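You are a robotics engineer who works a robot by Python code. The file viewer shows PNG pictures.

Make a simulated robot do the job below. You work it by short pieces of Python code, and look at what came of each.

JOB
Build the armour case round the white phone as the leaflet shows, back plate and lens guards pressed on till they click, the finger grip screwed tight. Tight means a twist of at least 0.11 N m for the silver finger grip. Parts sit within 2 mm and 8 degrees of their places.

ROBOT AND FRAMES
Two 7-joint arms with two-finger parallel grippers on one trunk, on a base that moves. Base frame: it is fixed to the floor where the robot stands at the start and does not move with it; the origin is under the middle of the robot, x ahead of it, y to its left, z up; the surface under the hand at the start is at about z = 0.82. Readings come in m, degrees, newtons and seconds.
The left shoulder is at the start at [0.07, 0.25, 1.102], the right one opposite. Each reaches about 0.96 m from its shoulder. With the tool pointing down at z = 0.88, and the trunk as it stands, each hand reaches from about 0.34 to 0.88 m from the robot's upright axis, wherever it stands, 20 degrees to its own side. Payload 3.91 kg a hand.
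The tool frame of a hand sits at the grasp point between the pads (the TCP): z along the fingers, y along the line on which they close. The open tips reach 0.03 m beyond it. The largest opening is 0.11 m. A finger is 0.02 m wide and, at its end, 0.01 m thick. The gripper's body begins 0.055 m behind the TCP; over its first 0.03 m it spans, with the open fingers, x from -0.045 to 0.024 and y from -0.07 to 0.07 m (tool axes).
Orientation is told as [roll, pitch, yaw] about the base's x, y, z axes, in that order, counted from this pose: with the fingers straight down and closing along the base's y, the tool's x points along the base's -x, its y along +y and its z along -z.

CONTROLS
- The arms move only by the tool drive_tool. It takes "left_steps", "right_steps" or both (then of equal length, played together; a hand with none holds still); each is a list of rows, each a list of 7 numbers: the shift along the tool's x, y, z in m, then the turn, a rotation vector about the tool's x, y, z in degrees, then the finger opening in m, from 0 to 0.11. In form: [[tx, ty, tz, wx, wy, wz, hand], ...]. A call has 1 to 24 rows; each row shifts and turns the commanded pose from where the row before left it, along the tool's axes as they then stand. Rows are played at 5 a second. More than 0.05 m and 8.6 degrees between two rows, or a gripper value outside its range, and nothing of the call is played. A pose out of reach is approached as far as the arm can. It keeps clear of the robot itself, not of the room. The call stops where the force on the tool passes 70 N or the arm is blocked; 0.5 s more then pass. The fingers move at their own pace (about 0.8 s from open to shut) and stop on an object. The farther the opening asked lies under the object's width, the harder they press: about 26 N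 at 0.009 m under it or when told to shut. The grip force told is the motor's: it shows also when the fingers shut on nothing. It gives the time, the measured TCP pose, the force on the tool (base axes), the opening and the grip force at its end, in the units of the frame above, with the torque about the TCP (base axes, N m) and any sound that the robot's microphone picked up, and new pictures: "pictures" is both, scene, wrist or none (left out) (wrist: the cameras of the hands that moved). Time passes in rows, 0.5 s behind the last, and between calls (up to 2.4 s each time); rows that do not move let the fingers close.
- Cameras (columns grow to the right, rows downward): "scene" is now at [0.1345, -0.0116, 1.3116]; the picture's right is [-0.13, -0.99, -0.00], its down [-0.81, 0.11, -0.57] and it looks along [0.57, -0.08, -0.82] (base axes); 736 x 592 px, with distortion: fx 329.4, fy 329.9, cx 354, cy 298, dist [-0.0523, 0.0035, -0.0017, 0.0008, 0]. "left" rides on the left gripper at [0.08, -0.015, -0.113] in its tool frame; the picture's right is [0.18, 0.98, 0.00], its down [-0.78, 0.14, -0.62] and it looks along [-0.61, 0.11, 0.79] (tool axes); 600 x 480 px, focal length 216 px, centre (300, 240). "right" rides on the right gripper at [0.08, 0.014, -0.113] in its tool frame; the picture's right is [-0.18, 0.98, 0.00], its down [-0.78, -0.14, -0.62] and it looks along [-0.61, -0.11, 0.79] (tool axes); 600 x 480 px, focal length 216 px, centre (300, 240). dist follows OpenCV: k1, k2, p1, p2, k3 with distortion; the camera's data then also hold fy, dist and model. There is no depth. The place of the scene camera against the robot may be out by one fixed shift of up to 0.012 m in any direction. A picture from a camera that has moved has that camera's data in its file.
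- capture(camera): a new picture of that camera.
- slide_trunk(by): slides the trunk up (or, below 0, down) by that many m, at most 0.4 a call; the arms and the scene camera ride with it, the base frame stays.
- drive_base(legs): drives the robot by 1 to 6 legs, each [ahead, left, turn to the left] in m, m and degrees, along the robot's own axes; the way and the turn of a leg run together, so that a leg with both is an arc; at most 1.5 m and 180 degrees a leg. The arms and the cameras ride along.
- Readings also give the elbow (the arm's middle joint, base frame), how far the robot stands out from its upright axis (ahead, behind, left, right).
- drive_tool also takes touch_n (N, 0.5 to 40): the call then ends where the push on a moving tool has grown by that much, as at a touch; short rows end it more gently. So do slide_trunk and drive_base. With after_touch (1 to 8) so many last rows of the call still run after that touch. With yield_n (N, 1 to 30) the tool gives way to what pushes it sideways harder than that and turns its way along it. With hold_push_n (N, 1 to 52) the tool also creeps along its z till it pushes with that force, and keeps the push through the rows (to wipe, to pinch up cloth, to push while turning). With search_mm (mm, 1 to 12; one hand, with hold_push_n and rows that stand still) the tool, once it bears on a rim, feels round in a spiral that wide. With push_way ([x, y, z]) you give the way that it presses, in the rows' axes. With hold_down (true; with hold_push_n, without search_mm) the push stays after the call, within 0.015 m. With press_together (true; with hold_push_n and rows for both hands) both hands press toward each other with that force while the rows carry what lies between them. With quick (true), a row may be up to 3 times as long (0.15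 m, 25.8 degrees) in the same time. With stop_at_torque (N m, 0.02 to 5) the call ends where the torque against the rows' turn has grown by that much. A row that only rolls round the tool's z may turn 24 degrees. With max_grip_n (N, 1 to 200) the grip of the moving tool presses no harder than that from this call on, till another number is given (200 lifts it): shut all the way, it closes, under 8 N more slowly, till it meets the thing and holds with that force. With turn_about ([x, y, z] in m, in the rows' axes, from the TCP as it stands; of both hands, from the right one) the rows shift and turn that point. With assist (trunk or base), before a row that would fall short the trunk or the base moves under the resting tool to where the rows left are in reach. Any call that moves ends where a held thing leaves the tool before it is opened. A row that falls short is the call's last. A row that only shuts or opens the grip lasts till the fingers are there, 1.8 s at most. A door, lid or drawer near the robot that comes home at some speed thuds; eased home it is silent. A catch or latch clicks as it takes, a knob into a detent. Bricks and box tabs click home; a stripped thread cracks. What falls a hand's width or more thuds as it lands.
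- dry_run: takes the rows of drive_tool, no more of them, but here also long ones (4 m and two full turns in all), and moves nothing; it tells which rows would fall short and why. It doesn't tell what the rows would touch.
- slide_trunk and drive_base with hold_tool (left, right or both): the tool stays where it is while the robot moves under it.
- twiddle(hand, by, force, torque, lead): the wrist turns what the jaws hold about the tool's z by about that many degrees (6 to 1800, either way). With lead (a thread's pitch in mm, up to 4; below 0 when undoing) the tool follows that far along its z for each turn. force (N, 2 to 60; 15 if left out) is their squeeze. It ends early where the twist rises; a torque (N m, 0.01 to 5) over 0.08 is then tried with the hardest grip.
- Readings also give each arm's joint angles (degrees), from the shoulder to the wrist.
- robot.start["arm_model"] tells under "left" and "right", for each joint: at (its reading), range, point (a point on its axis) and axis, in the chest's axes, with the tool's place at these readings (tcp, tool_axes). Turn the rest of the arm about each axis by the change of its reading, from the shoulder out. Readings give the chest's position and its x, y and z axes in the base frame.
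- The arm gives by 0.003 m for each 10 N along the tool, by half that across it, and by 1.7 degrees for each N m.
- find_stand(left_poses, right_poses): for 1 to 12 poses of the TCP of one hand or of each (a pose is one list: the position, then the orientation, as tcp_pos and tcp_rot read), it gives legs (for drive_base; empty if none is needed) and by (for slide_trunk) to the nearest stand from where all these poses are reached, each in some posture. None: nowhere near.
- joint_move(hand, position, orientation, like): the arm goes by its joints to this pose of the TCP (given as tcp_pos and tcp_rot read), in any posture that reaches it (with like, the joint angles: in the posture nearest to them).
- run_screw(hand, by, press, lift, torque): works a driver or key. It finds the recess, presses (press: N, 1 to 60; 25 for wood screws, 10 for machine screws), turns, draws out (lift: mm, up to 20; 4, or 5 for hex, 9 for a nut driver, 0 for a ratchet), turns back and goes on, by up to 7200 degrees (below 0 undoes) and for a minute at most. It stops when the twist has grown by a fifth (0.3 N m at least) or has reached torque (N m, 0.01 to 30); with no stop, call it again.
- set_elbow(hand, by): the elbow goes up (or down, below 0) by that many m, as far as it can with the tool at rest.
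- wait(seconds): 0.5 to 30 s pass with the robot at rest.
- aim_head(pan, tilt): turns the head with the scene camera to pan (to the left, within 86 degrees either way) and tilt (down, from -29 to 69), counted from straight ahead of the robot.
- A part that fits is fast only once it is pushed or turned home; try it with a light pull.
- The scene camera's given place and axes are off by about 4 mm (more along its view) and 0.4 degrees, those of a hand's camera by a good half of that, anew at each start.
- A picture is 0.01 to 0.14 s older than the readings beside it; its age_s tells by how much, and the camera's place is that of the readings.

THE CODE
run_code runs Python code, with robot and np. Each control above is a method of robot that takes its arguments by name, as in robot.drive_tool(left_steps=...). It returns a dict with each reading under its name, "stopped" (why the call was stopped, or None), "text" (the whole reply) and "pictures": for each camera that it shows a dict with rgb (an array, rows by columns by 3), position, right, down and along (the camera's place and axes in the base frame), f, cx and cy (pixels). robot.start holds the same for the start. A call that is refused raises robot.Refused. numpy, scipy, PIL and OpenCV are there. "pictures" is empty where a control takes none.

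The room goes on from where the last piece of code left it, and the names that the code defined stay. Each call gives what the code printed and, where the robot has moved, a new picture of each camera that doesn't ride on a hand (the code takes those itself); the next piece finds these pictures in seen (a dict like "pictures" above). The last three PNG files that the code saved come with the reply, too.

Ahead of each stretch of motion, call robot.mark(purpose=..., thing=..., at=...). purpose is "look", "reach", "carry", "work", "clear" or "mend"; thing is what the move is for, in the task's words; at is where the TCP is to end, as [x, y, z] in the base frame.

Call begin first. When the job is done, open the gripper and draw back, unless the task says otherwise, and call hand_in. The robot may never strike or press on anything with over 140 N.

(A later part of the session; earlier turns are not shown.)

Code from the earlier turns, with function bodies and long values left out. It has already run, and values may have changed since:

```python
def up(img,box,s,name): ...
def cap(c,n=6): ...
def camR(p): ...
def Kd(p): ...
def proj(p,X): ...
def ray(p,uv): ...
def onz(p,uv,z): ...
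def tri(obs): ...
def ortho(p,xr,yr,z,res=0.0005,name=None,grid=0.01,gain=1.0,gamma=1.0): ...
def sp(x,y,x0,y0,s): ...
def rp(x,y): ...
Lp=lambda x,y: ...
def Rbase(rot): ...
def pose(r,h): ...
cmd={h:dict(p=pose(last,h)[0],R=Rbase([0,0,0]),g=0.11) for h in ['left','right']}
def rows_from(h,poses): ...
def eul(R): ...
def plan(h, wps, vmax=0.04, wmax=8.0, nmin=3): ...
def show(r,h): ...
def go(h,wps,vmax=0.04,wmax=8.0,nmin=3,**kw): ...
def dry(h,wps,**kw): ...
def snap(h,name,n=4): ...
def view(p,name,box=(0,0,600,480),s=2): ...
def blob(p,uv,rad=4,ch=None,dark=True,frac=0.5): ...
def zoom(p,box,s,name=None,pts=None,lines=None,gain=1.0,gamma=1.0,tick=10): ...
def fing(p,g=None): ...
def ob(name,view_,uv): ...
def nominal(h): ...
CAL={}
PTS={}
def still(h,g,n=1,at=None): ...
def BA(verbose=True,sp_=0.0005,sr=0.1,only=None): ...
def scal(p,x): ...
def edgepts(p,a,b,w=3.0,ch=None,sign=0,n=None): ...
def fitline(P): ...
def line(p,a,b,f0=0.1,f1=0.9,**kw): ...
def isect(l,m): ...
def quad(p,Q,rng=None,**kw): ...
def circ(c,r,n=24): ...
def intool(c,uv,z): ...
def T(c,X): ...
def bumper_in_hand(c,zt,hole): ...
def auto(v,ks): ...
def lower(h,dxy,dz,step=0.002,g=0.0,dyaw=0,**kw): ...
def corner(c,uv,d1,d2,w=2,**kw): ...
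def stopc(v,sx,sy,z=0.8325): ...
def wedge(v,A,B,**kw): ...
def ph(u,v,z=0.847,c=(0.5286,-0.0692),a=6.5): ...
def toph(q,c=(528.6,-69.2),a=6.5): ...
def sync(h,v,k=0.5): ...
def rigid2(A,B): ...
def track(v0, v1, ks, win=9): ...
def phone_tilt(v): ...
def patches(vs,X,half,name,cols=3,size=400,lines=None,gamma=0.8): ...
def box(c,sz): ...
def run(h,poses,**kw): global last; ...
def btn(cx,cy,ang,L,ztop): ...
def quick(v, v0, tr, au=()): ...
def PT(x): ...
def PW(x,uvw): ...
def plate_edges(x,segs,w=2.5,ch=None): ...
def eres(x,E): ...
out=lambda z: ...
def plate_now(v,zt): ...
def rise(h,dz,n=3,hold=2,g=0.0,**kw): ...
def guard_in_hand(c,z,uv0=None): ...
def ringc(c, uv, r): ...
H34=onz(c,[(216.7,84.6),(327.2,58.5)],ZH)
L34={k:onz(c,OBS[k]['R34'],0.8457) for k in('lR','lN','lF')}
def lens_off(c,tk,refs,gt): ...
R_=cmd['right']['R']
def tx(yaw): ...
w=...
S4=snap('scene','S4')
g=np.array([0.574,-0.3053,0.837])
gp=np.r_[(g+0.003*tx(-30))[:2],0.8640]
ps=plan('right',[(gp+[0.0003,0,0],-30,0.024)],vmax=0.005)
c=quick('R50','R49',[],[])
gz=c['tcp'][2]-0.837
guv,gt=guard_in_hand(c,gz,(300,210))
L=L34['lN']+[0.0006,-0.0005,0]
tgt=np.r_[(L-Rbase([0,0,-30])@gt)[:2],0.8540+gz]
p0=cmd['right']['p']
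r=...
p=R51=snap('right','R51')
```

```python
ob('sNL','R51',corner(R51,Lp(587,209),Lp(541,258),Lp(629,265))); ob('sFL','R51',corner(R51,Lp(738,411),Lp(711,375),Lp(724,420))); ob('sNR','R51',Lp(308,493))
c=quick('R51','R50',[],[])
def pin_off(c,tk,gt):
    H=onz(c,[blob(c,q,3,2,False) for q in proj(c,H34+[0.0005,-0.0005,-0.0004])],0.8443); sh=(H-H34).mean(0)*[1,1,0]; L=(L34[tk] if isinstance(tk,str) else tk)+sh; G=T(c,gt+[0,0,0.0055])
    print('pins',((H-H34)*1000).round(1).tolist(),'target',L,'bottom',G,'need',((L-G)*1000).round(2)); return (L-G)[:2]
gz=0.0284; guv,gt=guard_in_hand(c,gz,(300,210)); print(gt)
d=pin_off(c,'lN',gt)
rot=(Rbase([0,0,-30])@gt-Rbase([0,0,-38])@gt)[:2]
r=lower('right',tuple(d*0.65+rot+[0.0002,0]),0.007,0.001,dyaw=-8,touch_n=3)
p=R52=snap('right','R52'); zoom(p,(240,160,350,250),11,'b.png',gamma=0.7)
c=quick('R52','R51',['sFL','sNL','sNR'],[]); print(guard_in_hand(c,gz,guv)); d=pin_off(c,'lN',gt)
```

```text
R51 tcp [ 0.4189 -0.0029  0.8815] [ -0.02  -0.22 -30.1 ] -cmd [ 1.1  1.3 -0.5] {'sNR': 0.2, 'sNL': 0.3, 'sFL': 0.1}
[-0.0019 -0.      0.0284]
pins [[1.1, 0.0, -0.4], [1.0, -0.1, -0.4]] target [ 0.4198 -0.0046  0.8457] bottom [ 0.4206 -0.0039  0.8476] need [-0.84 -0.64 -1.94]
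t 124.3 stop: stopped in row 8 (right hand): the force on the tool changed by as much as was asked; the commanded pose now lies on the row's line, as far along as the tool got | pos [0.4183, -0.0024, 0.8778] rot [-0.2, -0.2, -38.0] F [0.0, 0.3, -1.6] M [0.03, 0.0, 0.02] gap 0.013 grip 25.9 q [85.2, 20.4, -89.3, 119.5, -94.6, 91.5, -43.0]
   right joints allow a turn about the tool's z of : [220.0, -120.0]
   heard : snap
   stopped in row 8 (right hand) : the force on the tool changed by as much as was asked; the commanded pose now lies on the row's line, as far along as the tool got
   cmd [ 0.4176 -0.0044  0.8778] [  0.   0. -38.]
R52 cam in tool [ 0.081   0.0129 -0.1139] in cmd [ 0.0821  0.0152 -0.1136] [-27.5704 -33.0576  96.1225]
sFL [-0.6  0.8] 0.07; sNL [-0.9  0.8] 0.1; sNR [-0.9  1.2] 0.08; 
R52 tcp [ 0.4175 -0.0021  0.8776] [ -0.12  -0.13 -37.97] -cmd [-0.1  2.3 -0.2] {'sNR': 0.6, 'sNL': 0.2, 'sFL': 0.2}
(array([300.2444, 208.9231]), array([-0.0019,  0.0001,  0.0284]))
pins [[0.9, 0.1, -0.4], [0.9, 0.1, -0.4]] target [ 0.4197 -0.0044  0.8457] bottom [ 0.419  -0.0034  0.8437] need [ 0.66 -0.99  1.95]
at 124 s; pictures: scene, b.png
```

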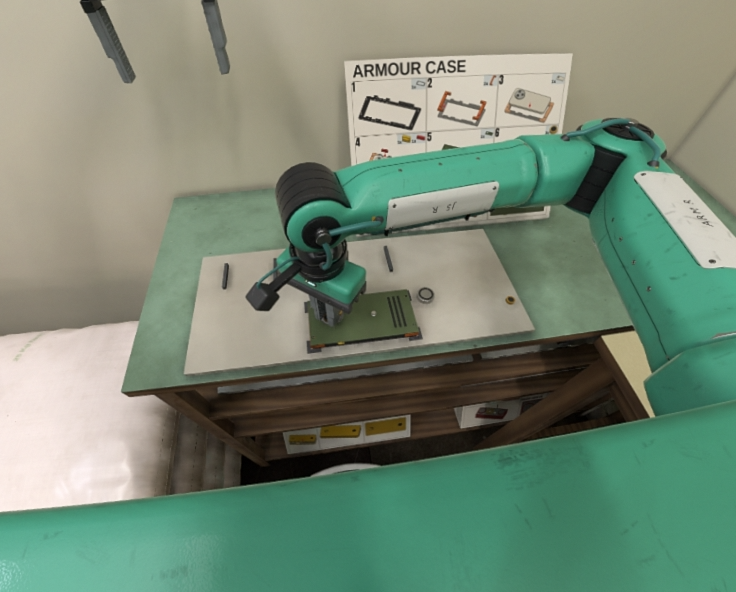

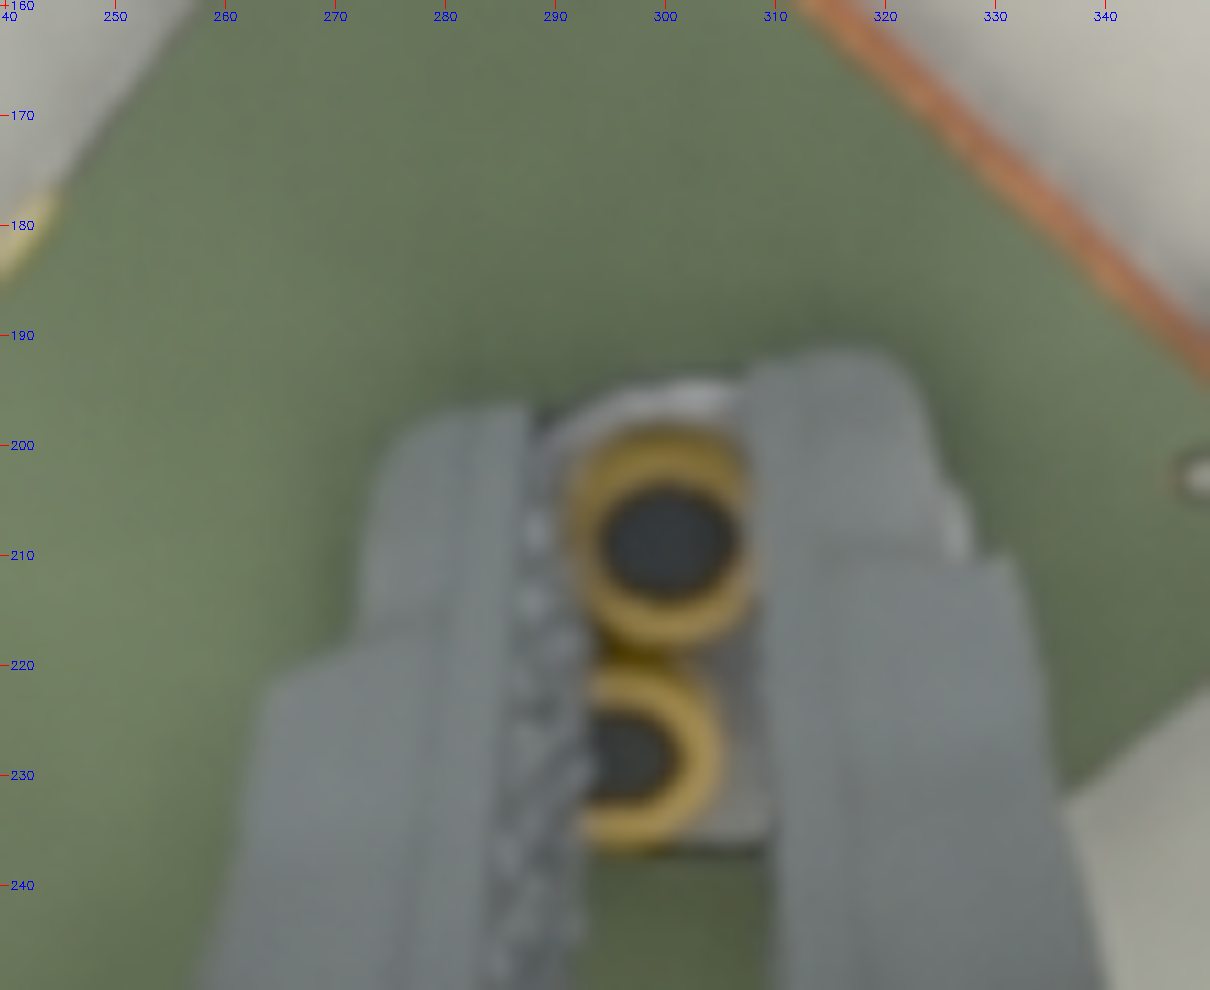

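```python
robot.mark(purpose='work',thing='second lens guard',at=[0.4177,-0.003,0.8775])
p0=cmd['right']['p'].copy(); R_=cmd['right']['R']
r=run('right',[(p0-[0,0,z],R_,0.0) for z in(0.002,0.004,0.005,0.005,0.005)])
r=run('right',[(p0-[0,0,z],R_,0.0) for z in(0.003,0.001,0,0,0,0)])
p=R53=snap('right','R53'); zoom(p,(240,160,350,250),11,'b.png',gamma=0.7)
c=quick('R53','R52',['sFL','sNL','sNR'],[]); print(guard_in_hand(c,gz,guv)); d=pin_off(c,'lN',gt)
```

```text
t 125.4 stop: None | pos [0.4181, -0.0023, 0.8774] rot [0.2, -0.4, -37.9] F [-0.8, 0.0, 12.1] M [-0.01, 0.0, -0.01] gap 0.013 grip 26.1 q [85.2, 20.5, -89.4, 119.5, -95.0, 91.4, -43.1]
   left_mean force : [-0.37, 0.16, -0.19]
   right_mean force : [0.56, 0.1, 11.34]
   right joints allow a turn about the tool's z of : [220.0, -120.0]
   cmd [ 0.4176 -0.0044  0.8728] [  0.   0. -38.]
t 126.9 stop: None | pos [0.4187, -0.0038, 0.877] rot [0.0, -0.1, -38.1] F [-0.8, 1.0, -1.1] M [0.01, 0.04, 0.01] gap 0.013 grip 26.2 q [85.2, 20.7, -89.3, 119.6, -94.7, 91.5, -43.2]
   left_mean force : [-0.1, -0.06, 0.12]
   right_mean force : [-0.72, 0.7, -0.91]
   right joints allow a turn about the tool's z of : [220.0, -120.0]
   cmd [ 0.4176 -0.0044  0.8778] [  0.   0. -38.]
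R53 cam in tool [ 0.0805  0.0143 -0.1138] in cmd [ 0.0802  0.0156 -0.1129] [-27.587  -33.0809  96.0504]
sFL [0.3 0.7] 0.06; sNL [0.9 0.9] 0.06; sNR [0.3 0.1] 0.03; 
R53 tcp [ 0.418  -0.0035  0.8773] [  0.    -0.06 -38.01] -cmd [ 0.3  0.9 -0.5] {'sNR': 0.3, 'sNL': 0.4, 'sFL': 0.2}
(array([300.1392, 209.1015]), array([-0.0021, -0.    ,  0.0284]))
pins [[1.0, 0.2, -0.4], [0.9, -0.1, -0.4]] target [ 0.4197 -0.0045  0.8457] bottom [ 0.4195 -0.0048  0.8434] need [0.24 0.27 2.34]
at 127 s; pictures: scene, b.png
```

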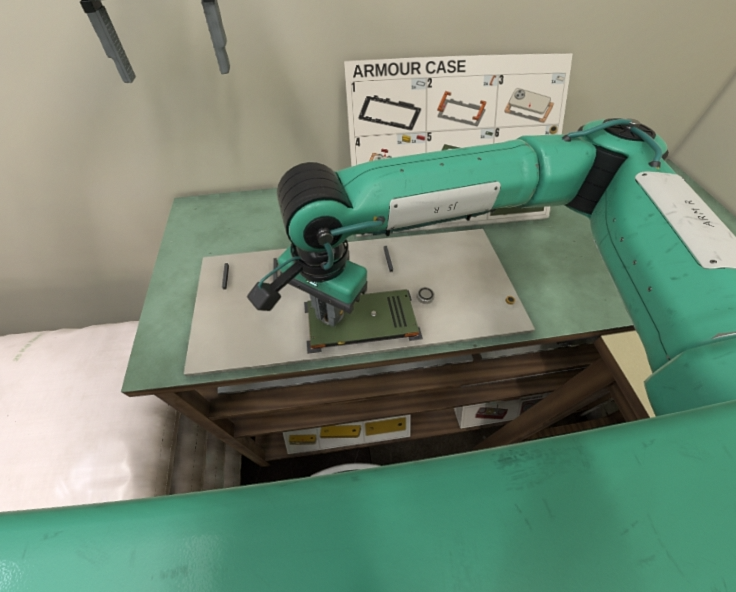

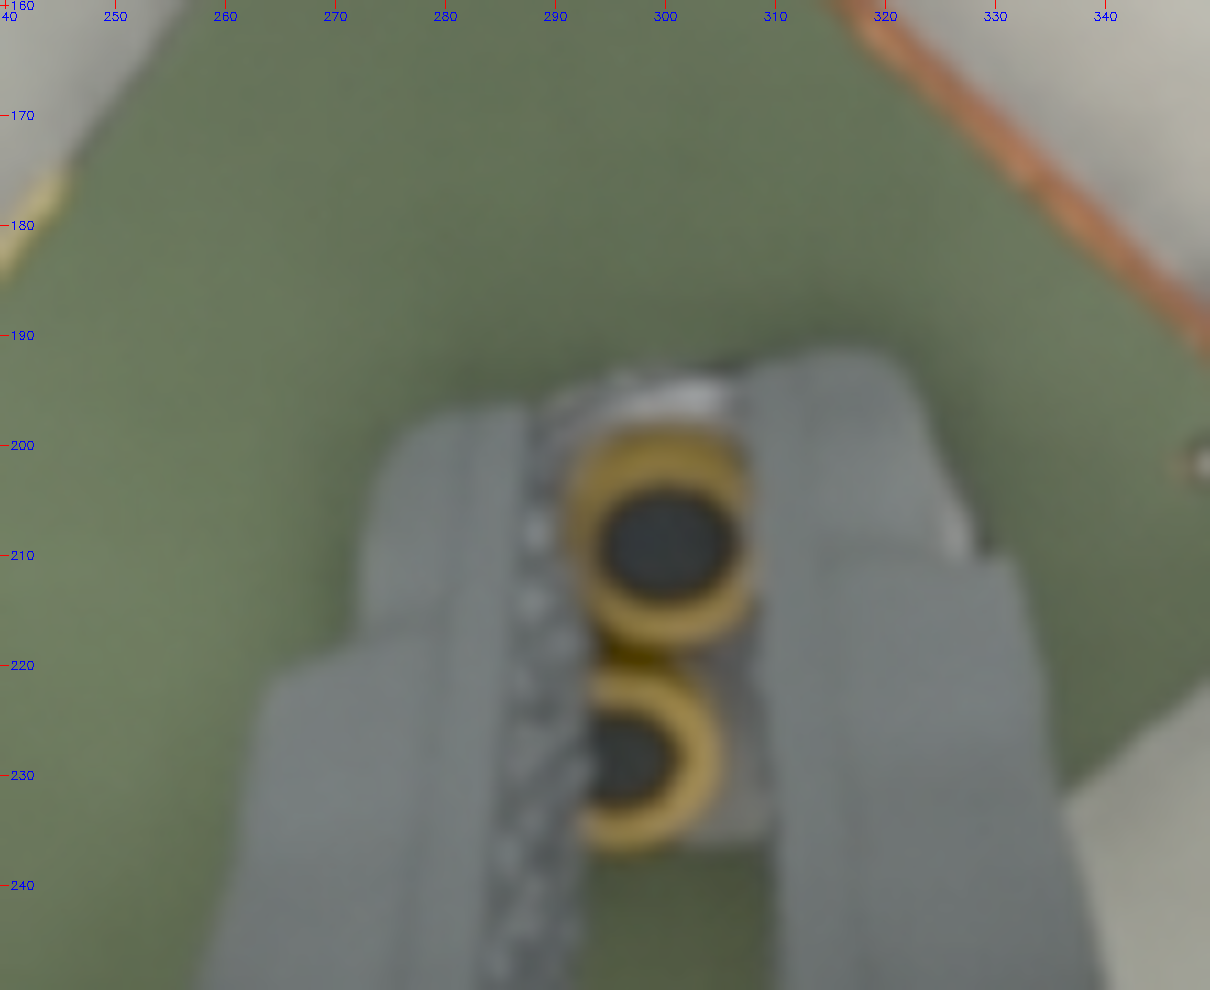

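```python
robot.mark(purpose='clear',thing='second lens guard',at=[0.4177,-0.0035,0.8775])
p0=cmd['right']['p']+[0,0.0002,-0.0003]
r=run('right',[(p0,R_,0.021)])
cmd['right']['p']=p0=p0+[0.0002,0.0007,-0.0002]
g=PTS['g1']; gp=np.r_[(g-0.004*tx(30))[:2],0.8738]
robot.mark(purpose='reach',thing='third lens guard',at=[float(gp[0]),float(gp[1]),0.864])
w=[(p0+[0.0,-0.003,0.02],-36,0.023),((p0+gp)/2*[1,1,0]+[0,0,0.912],-4,0.028),(gp+[0,0.006,0.017],28,0.028),(gp,30,0.028)]
dry('right',w,vmax=0.038)
r=go('right',w,vmax=0.038)
p=R54=snap('right','R54'); view(p,'a.png'); c=quick('R54','R53',[],[]); print(onz(c,blob(c,proj(c,g),8,0),0.837),g)
S4=snap('scene','S4'); up(S4['rgb'],(290,275,440,365),8,'c.png')
```

```text
t 128.0 stop: None | pos [0.4185, -0.004, 0.8769] rot [-0.1, -0.1, -38.1] F [0.6, 1.5, -0.3] M [0.0, 0.01, 0.01] gap 0.0209 grip 0.0 q [85.2, 20.7, -89.3, 119.6, -94.7, 91.5, -43.2]
   right joints allow a turn about the tool's z of : [220.0, -120.0]
   cmd [ 0.4176 -0.0042  0.8775] [  0.   0. -38.]
16 rows; every row is in reach
t 132.3 stop: None | pos [0.4219, -0.3147, 0.8757] rot [0.2, -0.1, 29.8] F [-0.3, -0.2, 0.8] M [0.0, 0.01, 0.03] gap 0.0279 grip 0.1 q [82.6, 71.7, -86.4, 131.5, -94.3, 88.8, -150.2]
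   right joints allow a turn about the tool's z of : [320.0, -20.0]
   cmd [ 0.4222 -0.3148  0.8738] [ 0.  0. 30.]
R54 cam in tool [ 0.0794  0.0152 -0.1129] in cmd [ 0.0797  0.0153 -0.1147] [-27.6125 -33.1643  95.9933]
R54 tcp [ 0.422  -0.3141  0.8758] [ 0.15 -0.12 29.85] -cmd [-0.2  0.7  2. ] {}
[ 0.4189 -0.3163  0.837 ] [ 0.4187 -0.3168  0.837 ]
at 132 s; pictures: scene, a.png, c.png
```

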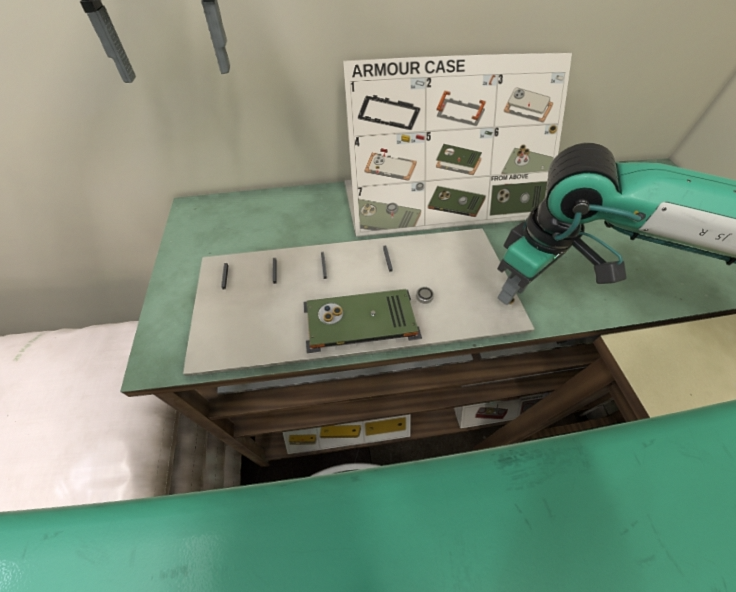

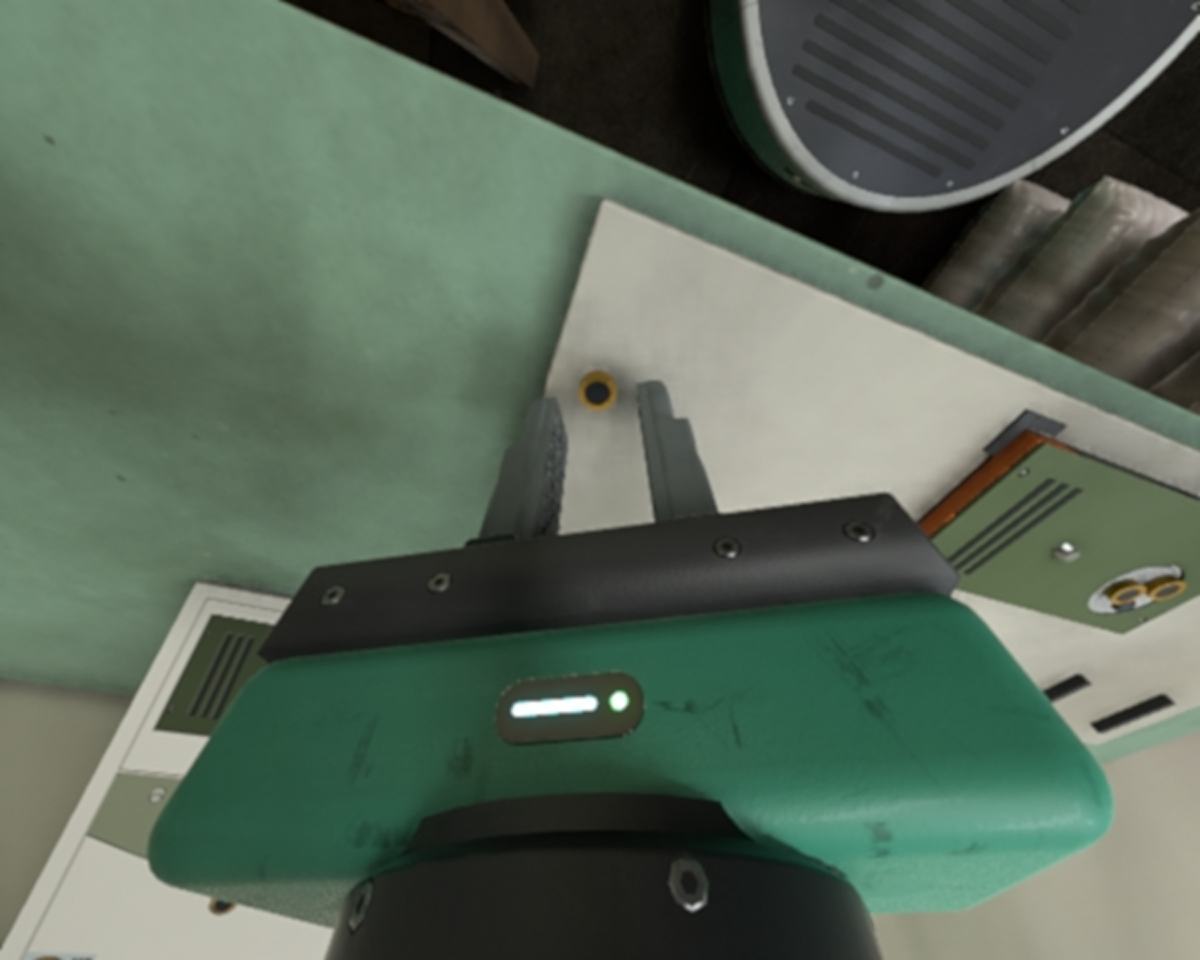

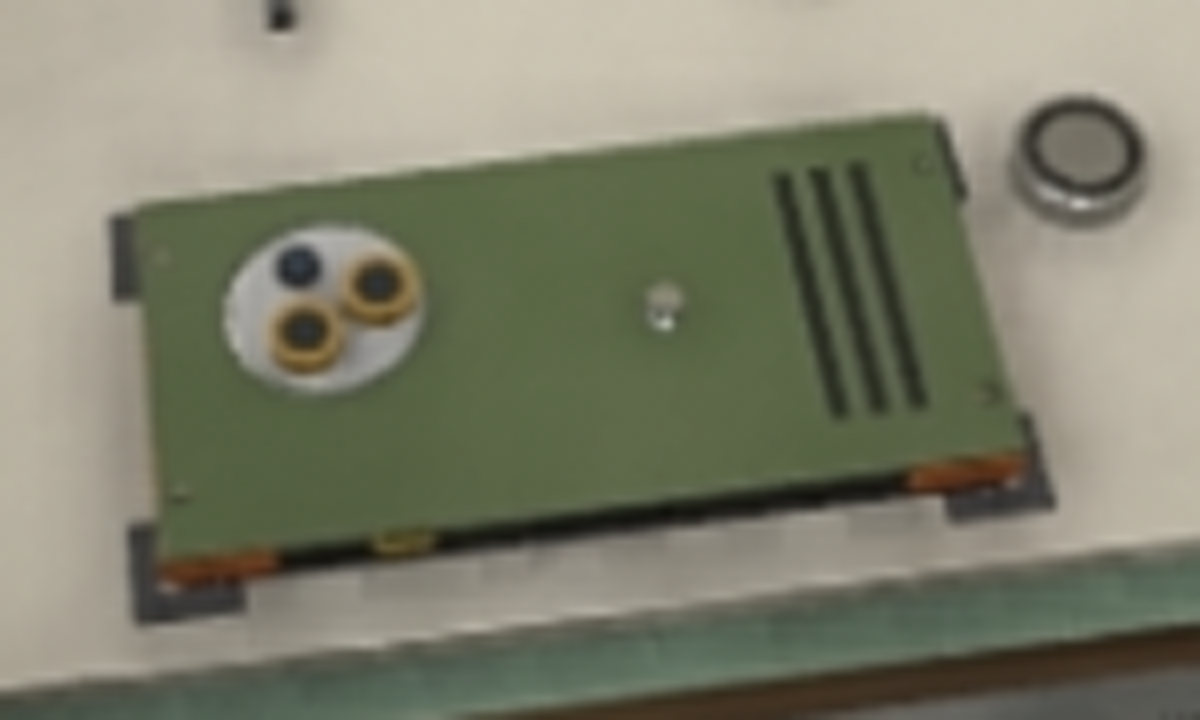

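```python
ob('matNR','R54',Lp(603,198)); ob('sNR','R54',Lp(1027,408)); c=quick('R54','R53',[],['g1'])
sync('right','R54',0.5)
gp=np.r_[(g-0.004*tx(30))[:2],0.8638]
ps=plan('right',[(gp+[0.0005,0,0],30,0.024)],vmax=0.005)
r=run('right',ps+still('right',0.0,1,ps[-1]),max_grip_n=26)
p=R55=snap('right','R55'); c=quick('R55','R54',['matNR','sNR'],[])
gz=c['tcp'][2]-0.837; guv,gt=guard_in_hand(c,gz,(299,203)); print(guv,gt,T(c,gt))
assert 0.012<r['right_finger_gap']<0.017 and gt[0]>0.002
L=L34['lF']+[0.0008,-0.0003,0]; tgt=np.r_[(L-Rbase([0,0,30])@gt)[:2],0.8545+gz]
robot.mark(purpose='carry',thing='third lens guard',at=[float(tgt[0]),float(tgt[1]),0.8765])
p0=cmd['right']['p']
r=go('right',[(p0+[0,0.004,0.022],30,0),((p0+tgt)/2*[1,1,0]+[0,0,0.912],30,0),(tgt+[0.001,-0.003,0.014],30,0),(tgt,30,0)],vmax=0.038)
p=R56=snap('right','R56'); view(p,'a.png'); zoom(p,(240,150,350,240),11,'b.png',gamma=0.7)
```

```text
g1 [0.5 0.4]; 
R54 tcp [ 0.4222 -0.3144  0.8749] [ 0.04 -0.09 29.93] -cmd [0.  0.4 1.1] {'g1': 0.0, 'matNR': 0.6, 'sNR': 0.7}
t 133.9 stop: None | pos [0.4205, -0.3155, 0.863] rot [0.3, 0.0, 29.8] F [0.0, 0.4, -0.5] M [0.02, -0.02, 0.0] gap 0.0129 grip 26.0 q [81.2, 71.7, -87.1, 131.2, -95.8, 87.5, -150.5]
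   right joints allow a turn about the tool's z of : [320.0, -20.0]
   cmd [ 0.4227 -0.3148  0.8638] [ 0.  0. 30.]
R55 cam in tool [ 0.0787  0.0145 -0.1144] in cmd [ 0.0809  0.0147 -0.1137] [-27.6888 -33.2239  95.9476]
matNR [ 1.  -1.8] 0.12; sNR [2.8 0.1] 0.09; 
R55 tcp [ 0.4221 -0.3152  0.8628] [ 0.13 -0.04 29.92] -cmd [-0.6 -0.4 -1. ] {'matNR': 0.9, 'sNR': 0.6}
[298.681  203.6118] [ 0.0041 -0.      0.0258] [ 0.4185 -0.3172  0.837 ]
t 138.3 stop: None | pos [0.4419, -0.0028, 0.8787] rot [0.3, 0.0, 29.8] F [-0.9, 1.1, -0.6] M [0.0, 0.05, 0.01] gap 0.0129 grip 26.0 q [85.1, 21.0, -88.8, 116.0, -94.4, 91.3, -115.0]
   right joints allow a turn about the tool's z of : [290.0, -50.0]
   cmd [ 0.4413 -0.0028  0.8803] [ 0.  0. 30.]
R56 cam in tool [ 0.0799  0.0138 -0.1126] in cmd [ 0.0793  0.0133 -0.1111] [-27.5347 -33.0498  95.9804]
at 138 s; pictures: scene, a.png, b.png
```

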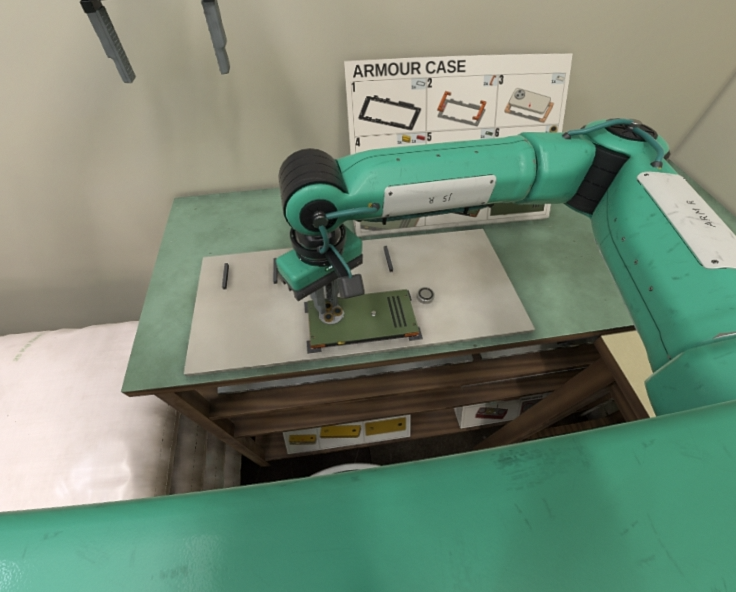

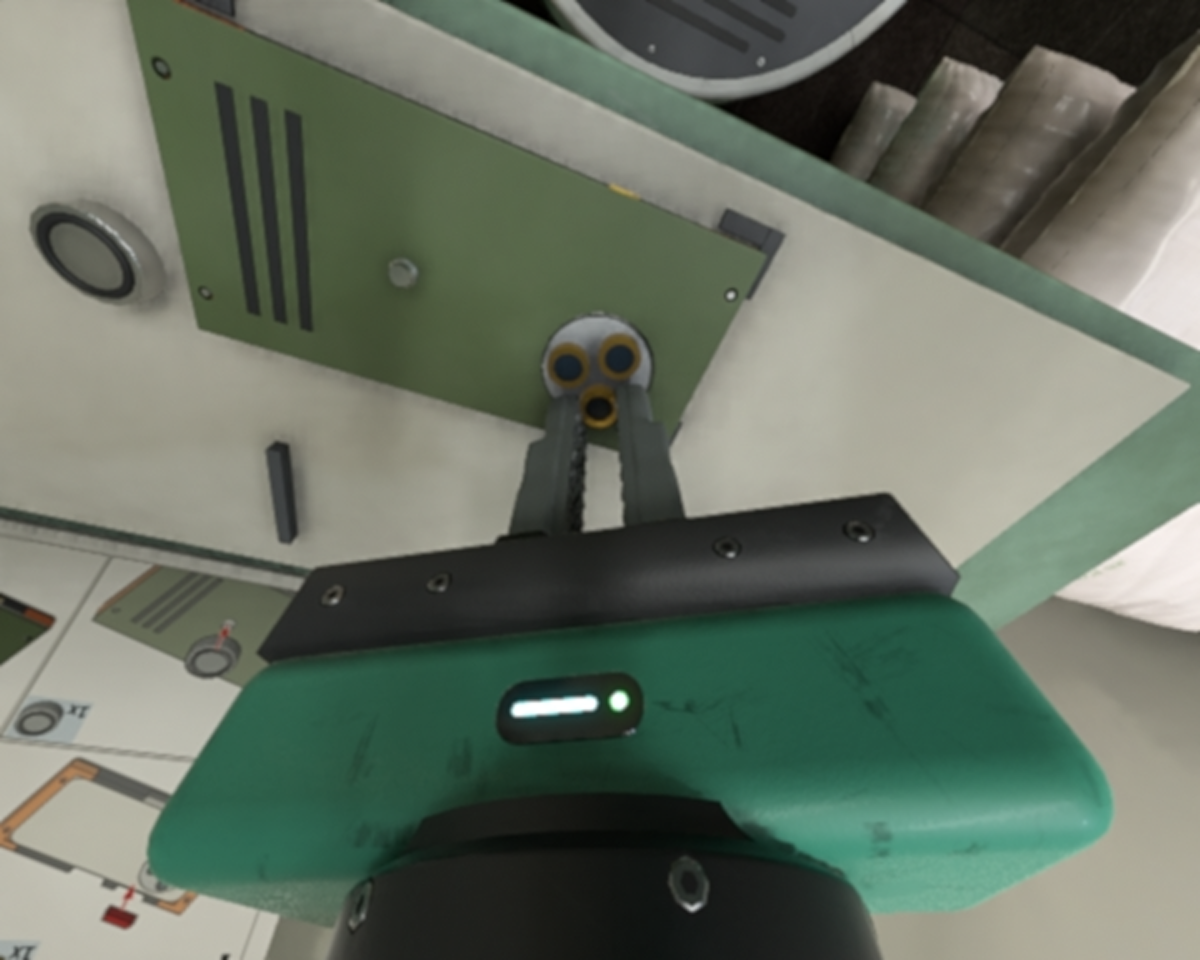

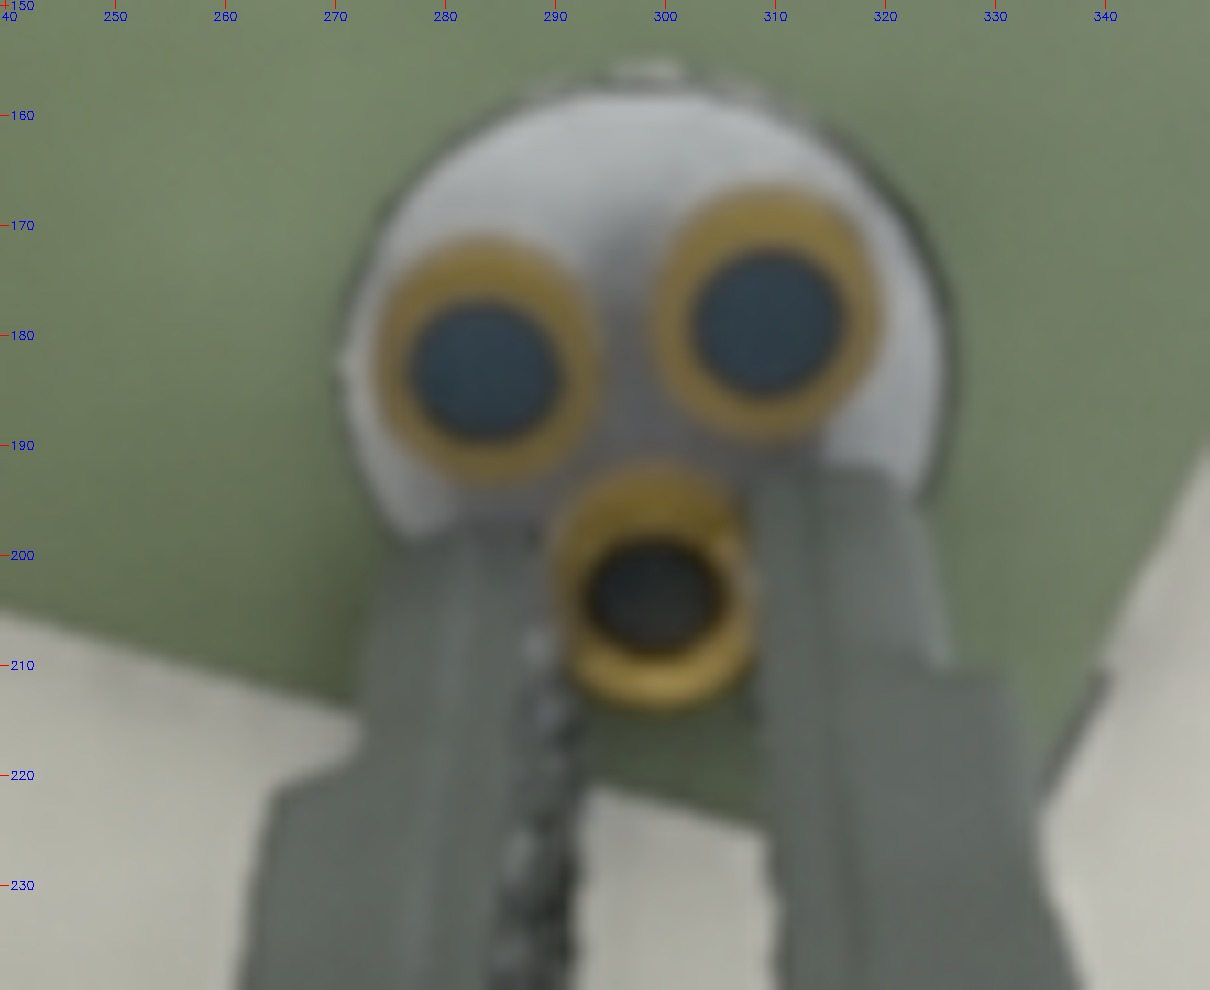

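```python
ob('sNL','R56',corner(R56,Lp(786,235),Lp(726,208),Lp(752,297))); c=quick('R56','R55',[],[])
def guard_off(c,tk,refs,gt):
    d=[(onz(c,blob(c,proj(c,L34[k]+[0.0008,-0.0003,0.0035]),9,0),0.8492)-L34[k])*[1,1,0] for k in refs]; L=L34[tk]+np.mean(d,0); G=T(c,gt+[0,0,0.0055])
    print('refs',np.round(np.array(d)*1000,1).tolist(),'target',L,'guard bottom',G,'need',((L-G)*1000).round(2)); return (L-G)[:2]
gz=0.0261; guv,gt=guard_in_hand(c,gz,guv)
d=guard_off(c,'lF',['lR','lN'],gt)
r=lower('right',tuple(d*0.65+[0.0002,0]),0.007,0.001,touch_n=4)
p=R57=snap('right','R57'); zoom(p,(240,150,350,240),11,'b.png',gamma=0.7)
c=quick('R57','R56',['sNL'],[]); print(guard_in_hand(c,gz,guv)); d=guard_off(c,'lF',['lR','lN'],gt)
```

```text
R56 tcp [ 0.4417 -0.0031  0.8785] [ 0.26  0.05 29.88] -cmd [ 0.4 -0.3 -1.8] {'sNL': 0.1}
refs [[0.8, 0.9, 0.0], [0.8, 0.7, 0.0]] target [ 0.4378 -0.0038  0.8457] guard bottom [ 0.4382 -0.005   0.8469] need [-0.48  1.17 -1.21]
t 140.4 stop: stopped in row 8 (right hand): the force on the tool changed by as much as was asked; the commanded pose now lies on the row's line, as far along as the tool got | pos [0.4395, -0.0017, 0.8761] rot [-0.1, -0.2, 30.0] F [-2.8, 0.8, 0.0] M [0.0, 0.05, -0.04] gap 0.0129 grip 25.7 q [85.0, 20.9, -89.1, 116.2, -95.0, 91.3, -114.7]
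   right joints allow a turn about the tool's z of : [290.0, -50.0]
   heard : snap
   stopped in row 8 (right hand) : the force on the tool changed by as much as was asked; the commanded pose now lies on the row's line, as far along as the tool got
   cmd [ 0.4412 -0.0021  0.8761] [ 0.  0. 30.]
R57 cam in tool [ 0.0799  0.0117 -0.1126] in cmd [ 0.0816  0.0131 -0.1123] [-27.6025 -33.0496  96.0914]
sNL [ 0.3 -0.7] 0.09; 
R57 tcp [ 0.4404 -0.0028  0.876 ] [-0.1  -0.18 30.02] -cmd [-0.8 -0.7 -0.1] {'sNL': 0.1}
(array([298.7972, 203.5856]), array([0.0039, 0.    , 0.0261]))
refs [[0.8, 0.4, 0.0], [0.8, 0.2, 0.0]] target [ 0.4378 -0.0043  0.8457] guard bottom [ 0.4371 -0.0047  0.8444] need [0.67 0.47 1.34]
at 140 s; pictures: scene, b.png
```

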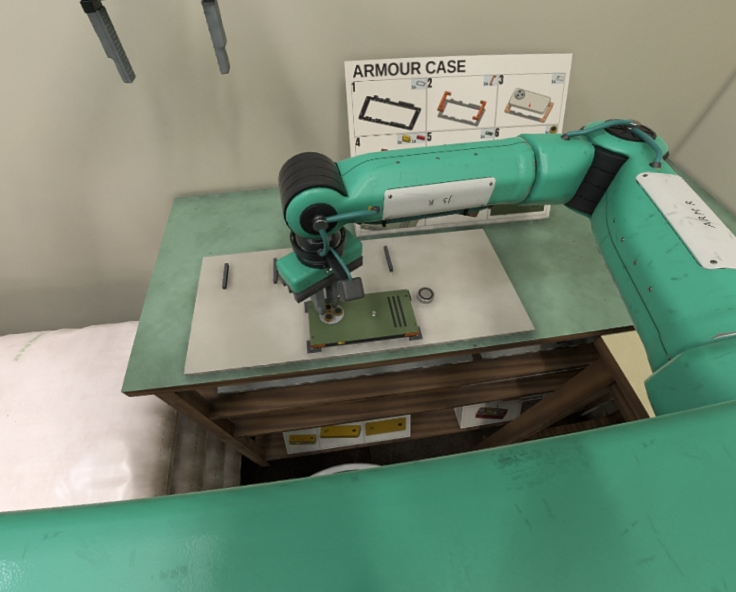

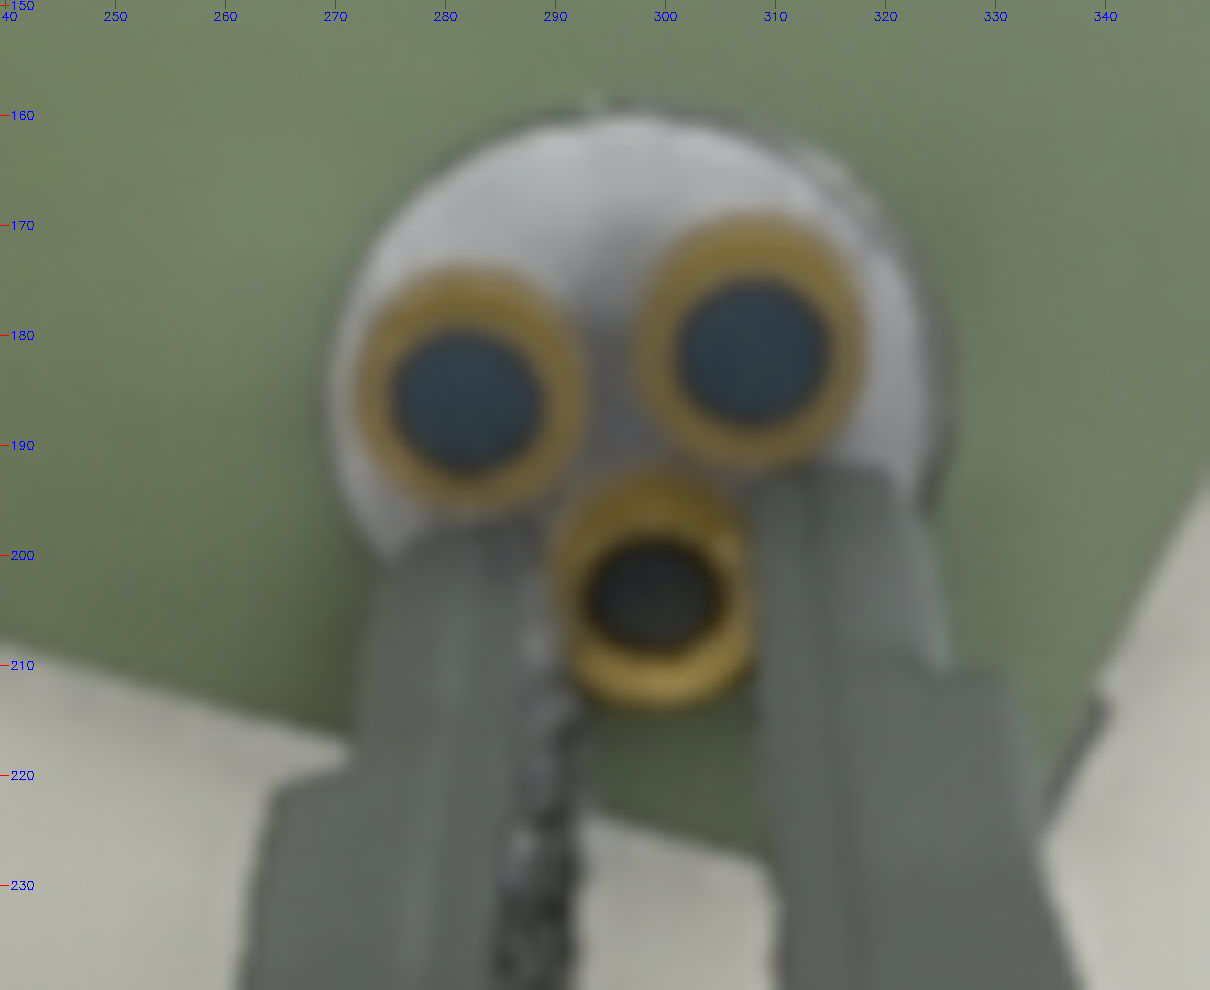

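```python
robot.mark(purpose='work',thing='third lens guard',at=[0.4405,-0.0025,0.8757])
p0=cmd['right']['p']+[-0.0005,0.0001,0]; R_=cmd['right']['R']
r=run('right',[(p0-[0,0,z],R_,0.0) for z in(0.002,0.004,0.005,0.005)])
r=run('right',[(p0-[0,0,z],R_,0.0) for z in(0.003,0.001,-0.0002,-0.0002,-0.0002,-0.0002)])
p=R58=snap('right','R58'); zoom(p,(240,150,350,240),11,'b.png',gamma=0.7)
c=quick('R58','R57',['sNL'],[]); print(guard_in_hand(c,gz,guv)); d=guard_off(c,'lF',['lR','lN'],gt)
```

```text
t 141.2 stop: None | pos [0.4394, -0.0017, 0.8757] rot [-0.2, -0.3, 30.0] F [-0.9, -1.5, 12.6] M [-0.06, 0.06, -0.05] gap 0.0129 grip 26.2 q [84.9, 20.9, -89.1, 116.2, -95.2, 91.3, -114.6]
   right joints allow a turn about the tool's z of : [290.0, -50.0]
   cmd [ 0.4407 -0.002   0.8711] [ 0.  0. 30.]
t 142.5 stop: None | pos [0.4394, -0.0018, 0.8758] rot [-0.1, -0.5, 29.9] F [1.4, 1.5, 1.8] M [0.05, -0.02, 0.0] gap 0.0128 grip 26.3 q [85.0, 20.9, -89.1, 116.4, -95.2, 91.2, -114.5]
   left_mean force : [0.18, 0.28, 0.35]
   right_mean force : [-0.05, 1.01, 2.25]
   right joints allow a turn about the tool's z of : [290.0, -50.0]
   cmd [ 0.4407 -0.002   0.8763] [ 0.  0. 30.]
R58 cam in tool [ 0.0787  0.0116 -0.1132] in cmd [ 0.0808  0.0128 -0.112 ] [-27.5169 -33.0412  96.2343]
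sNL [0.1 0.9] 0.03; 
R58 tcp [ 0.4403 -0.003   0.8758] [-0.1  -0.44 29.87] -cmd [-0.5 -1.  -0.5] {'sNL': 0.1}
(array([298.8565, 203.768 ]), array([0.0038, 0.0001, 0.0261]))
refs [[0.7, 0.3, 0.0], [0.8, 0.1, 0.0]] target [ 0.4377 -0.0044  0.8457] guard bottom [ 0.4371 -0.0049  0.8442] need [0.65 0.5  1.48]
at 143 s; pictures: scene, b.png
```

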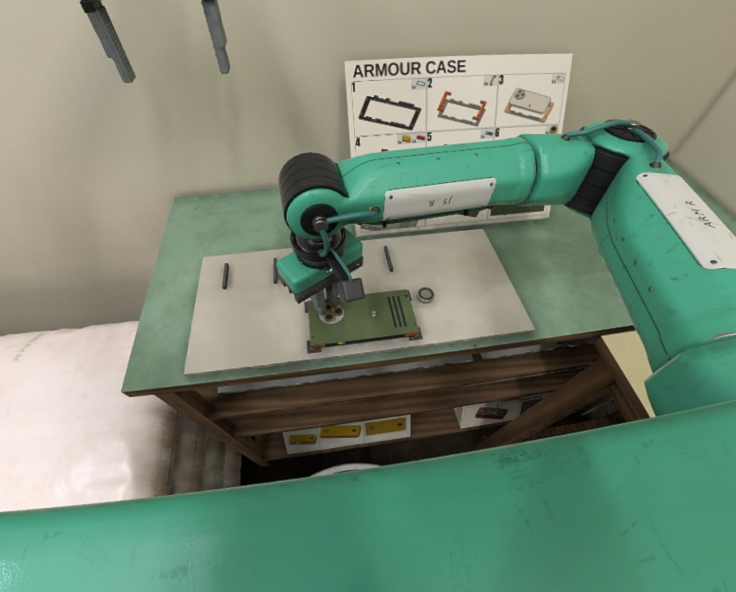

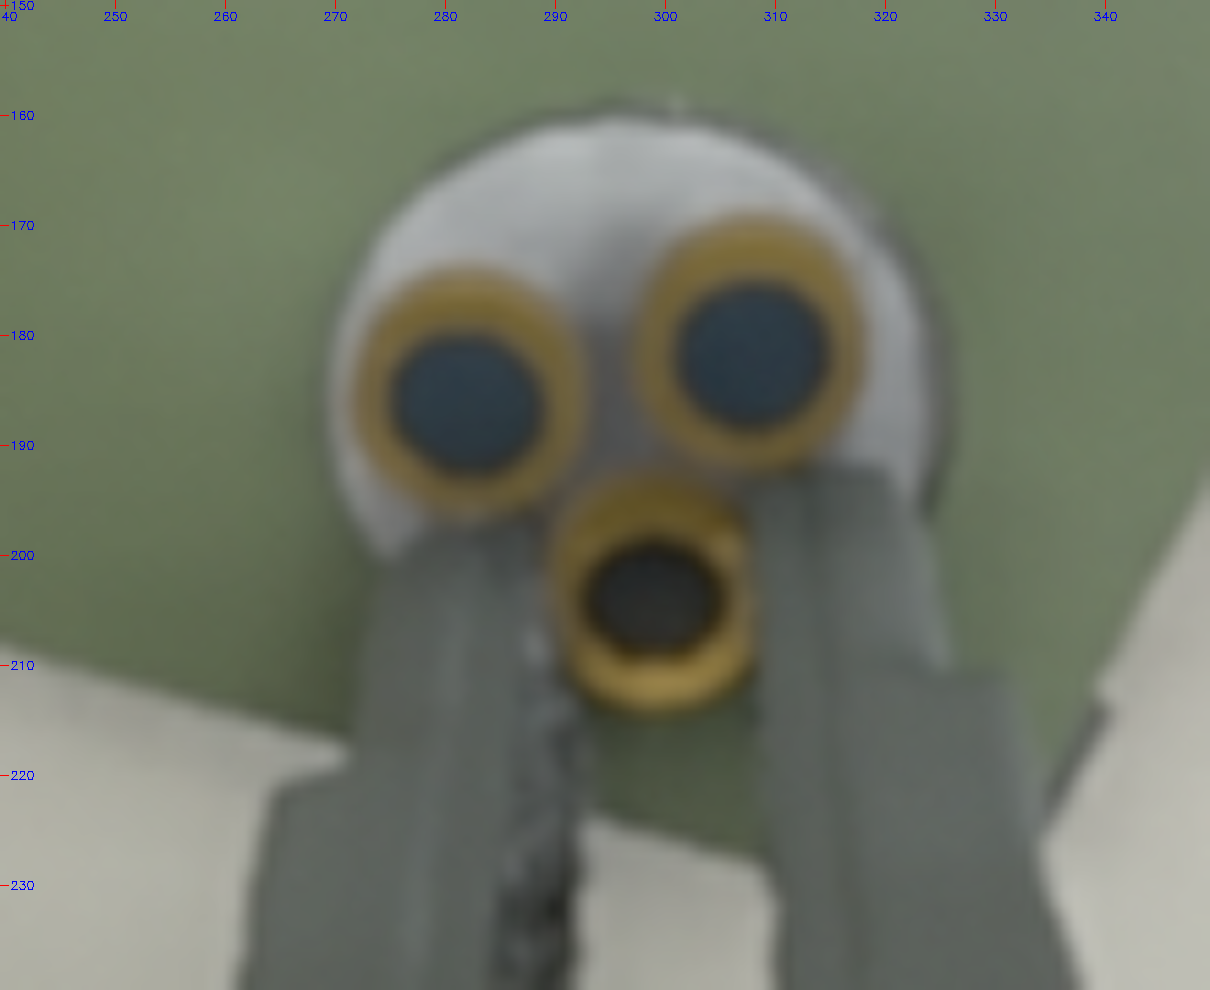

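```python
import inspect
h='right'
robot.mark(purpose='work',thing='third lens guard (light pull check)',at=[0.4407,-0.002,0.8777])
r=rise(h,0.0014,n=2,hold=3,pictures='none')
print(r['right_mean force'])
```

```text
t 143.6 stop: None | pos [0.4392, -0.002, 0.8766] rot [-0.1, -0.5, 29.9] F [0.8, 1.7, -2.4] M [0.11, -0.03, -0.02] gap 0.0128 grip 26.7 q [85.0, 21.0, -89.0, 116.5, -95.1, 91.3, -114.5]
   left_mean force : [0.03, 0.14, -0.19]
   right_mean force : [-0.13, 1.58, -1.67]
   right joints allow a turn about the tool's z of : [290.0, -50.0]
   cmd [ 0.4407 -0.002   0.8777] [ 0.  0. 30.]
[-0.13, 1.58, -1.67]
at 144 s; pictures: scene
```

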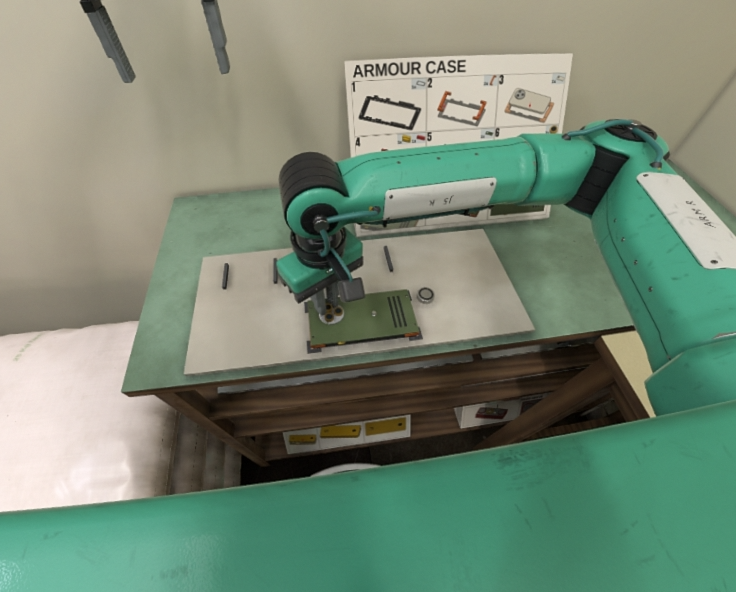

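```python
G=np.array([0.447,-0.174,0.837])
for k,c in CAL.items():
    try:
        uv=proj(c,G); d=np.linalg.norm(c['position']-G); a=(G-c['position'])@c['along']
        if a>0 and 10<uv[0]<c['rgb'].shape[1]-10 and 10<uv[1]<c['rgb'].shape[0]-10: print(k,uv.round(0),round(d,3),c['position'])
    except Exception as e: print(k,e)
print(PTS.keys())
```

```text
R0 [382.  92.] 0.438 [ 0.3966 -0.2995  1.2535]
R1 [425.  25.] 0.247 [ 0.425  -0.2693  1.0641]
R3 [305.  51.] 0.149 [ 0.4521 -0.1808  0.9861]
R4 [316.  52.] 0.141 [ 0.4478 -0.1858  0.9778]
R5 [296. 223.] 0.2 [ 0.3383 -0.1494  1.0029]
R6 [264. 235.] 0.195 [ 0.3393 -0.1233  0.9911]
R7 [264. 244.] 0.187 [ 0.3378 -0.1238  0.9805]
R8 [340. 135.] 0.156 [ 0.4279 -0.1366  0.9876]
R9 [347. 138.] 0.147 [ 0.4251 -0.1368  0.9775]
R10 [110. 258.] 0.284 [0.3373 0.0368 0.9928]
R11 [101. 268.] 0.279 [0.3351 0.0374 0.9803]
R12 [233. 284.] 0.261 [0.5345 0.0118 0.9987]
R13 [230. 295.] 0.253 [0.5342 0.0125 0.9839]
R14 [345. 289.] 0.25 [0.4308 0.0229 0.9908]
R15 [345. 291.] 0.247 [0.4316 0.0216 0.9871]
R16 [348. 296.] 0.247 [0.4294 0.0237 0.9837]
R17 [347. 297.] 0.244 [0.4312 0.0247 0.9773]
R18 [387. 337.] 0.346 [0.3888 0.1332 0.9857]
R19 [389. 343.] 0.342 [0.3883 0.1317 0.9782]
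R20 [504. 180.] 0.228 [ 0.5381 -0.0346  0.9931]
R21 [512. 180.] 0.226 [ 0.5369 -0.0325  0.9885]
R22 [511. 182.] 0.224 [ 0.5374 -0.0343  0.9867]
R23 [513. 181.] 0.224 [ 0.5364 -0.033   0.9865]
R24 [371. 357.] 0.397 [0.6559 0.1288 0.9876]
R25 [373. 361.] 0.394 [0.6544 0.1286 0.9803]
R26 [555.  53.] 0.213 [ 0.4636 -0.0328  0.9952]
R27 [574.  44.] 0.206 [ 0.4616 -0.0332  0.9866]
R28 [571.  47.] 0.206 [ 0.4628 -0.0337  0.9871]
R29 [573.  47.] 0.206 [ 0.4631 -0.0334  0.9864]
R32 [347. 287.] 0.25 [0.4295 0.0214 0.9923]
R33 [346. 290.] 0.248 [0.4304 0.0207 0.9889]
R34 [348. 297.] 0.242 [0.4298 0.0208 0.9797]
R35 [347. 298.] 0.242 [0.4306 0.0203 0.98  ]
R36 [347. 297.] 0.242 [0.4311 0.0207 0.9799]
R37 [123. 201.] 0.216 [ 0.5941 -0.1203  0.9856]
R38 [116. 210.] 0.21 [ 0.5933 -0.1186  0.9769]
R39 [330. 315.] 0.293 [0.4522 0.0733 0.9941]
R40 [337. 307.] 0.279 [0.442  0.0568 0.9932]
R41 [337. 310.] 0.277 [0.4419 0.0572 0.9899]
R42 [337. 310.] 0.277 [0.4418 0.0572 0.9891]
R43 [337. 308.] 0.278 [0.4414 0.057  0.9908]
R44 [337. 309.] 0.276 [0.4414 0.0558 0.9901]
R45 [336. 307.] 0.278 [0.4429 0.0566 0.9919]
R46 [336. 303.] 0.282 [0.4428 0.0572 0.9979]
R47 [337. 309.] 0.277 [0.442  0.0566 0.99  ]
R48 [337. 310.] 0.276 [0.442  0.0561 0.9896]
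R51 [205. 298.] 0.288 [0.3573 0.0492 0.9949]
R52 [224. 308.] 0.291 [0.3639 0.058  0.9911]
R53 [224. 308.] 0.289 [0.3643 0.0563 0.9909]
R54 [425. 265.] 0.247 [ 0.3466 -0.3417  0.9885]
R55 [432. 274.] 0.241 [ 0.3466 -0.3426  0.9765]
R56 [ 47. 126.] 0.226 [ 0.3665 -0.0306  0.9923]
R57 [ 44. 127.] 0.225 [ 0.3645 -0.03    0.9894]
R58 [ 44. 128.] 0.225 [ 0.3639 -0.0303  0.9889]
dict_keys(['g1', 'g2', 'Ah2', 'matNR', 'Bh1', 'Bh2', 'leafc', 'lensR', 'lensF', 'lensN', 'stopFR', 'wNR', 'wFR', 'wFL', 'wNL', 'Ah1', 'g3', 'sNR', 'sNL', 'pNL', 'pFL', 'pNR', 'pFR', 'sFL', 'PhA', 'PhB', 'lR', 'lN', 'qFL', 'PhC', 'PhD', 'lF', 'matFL', 'stud'])
at 144 s; pictures: none, as the robot has not moved
```

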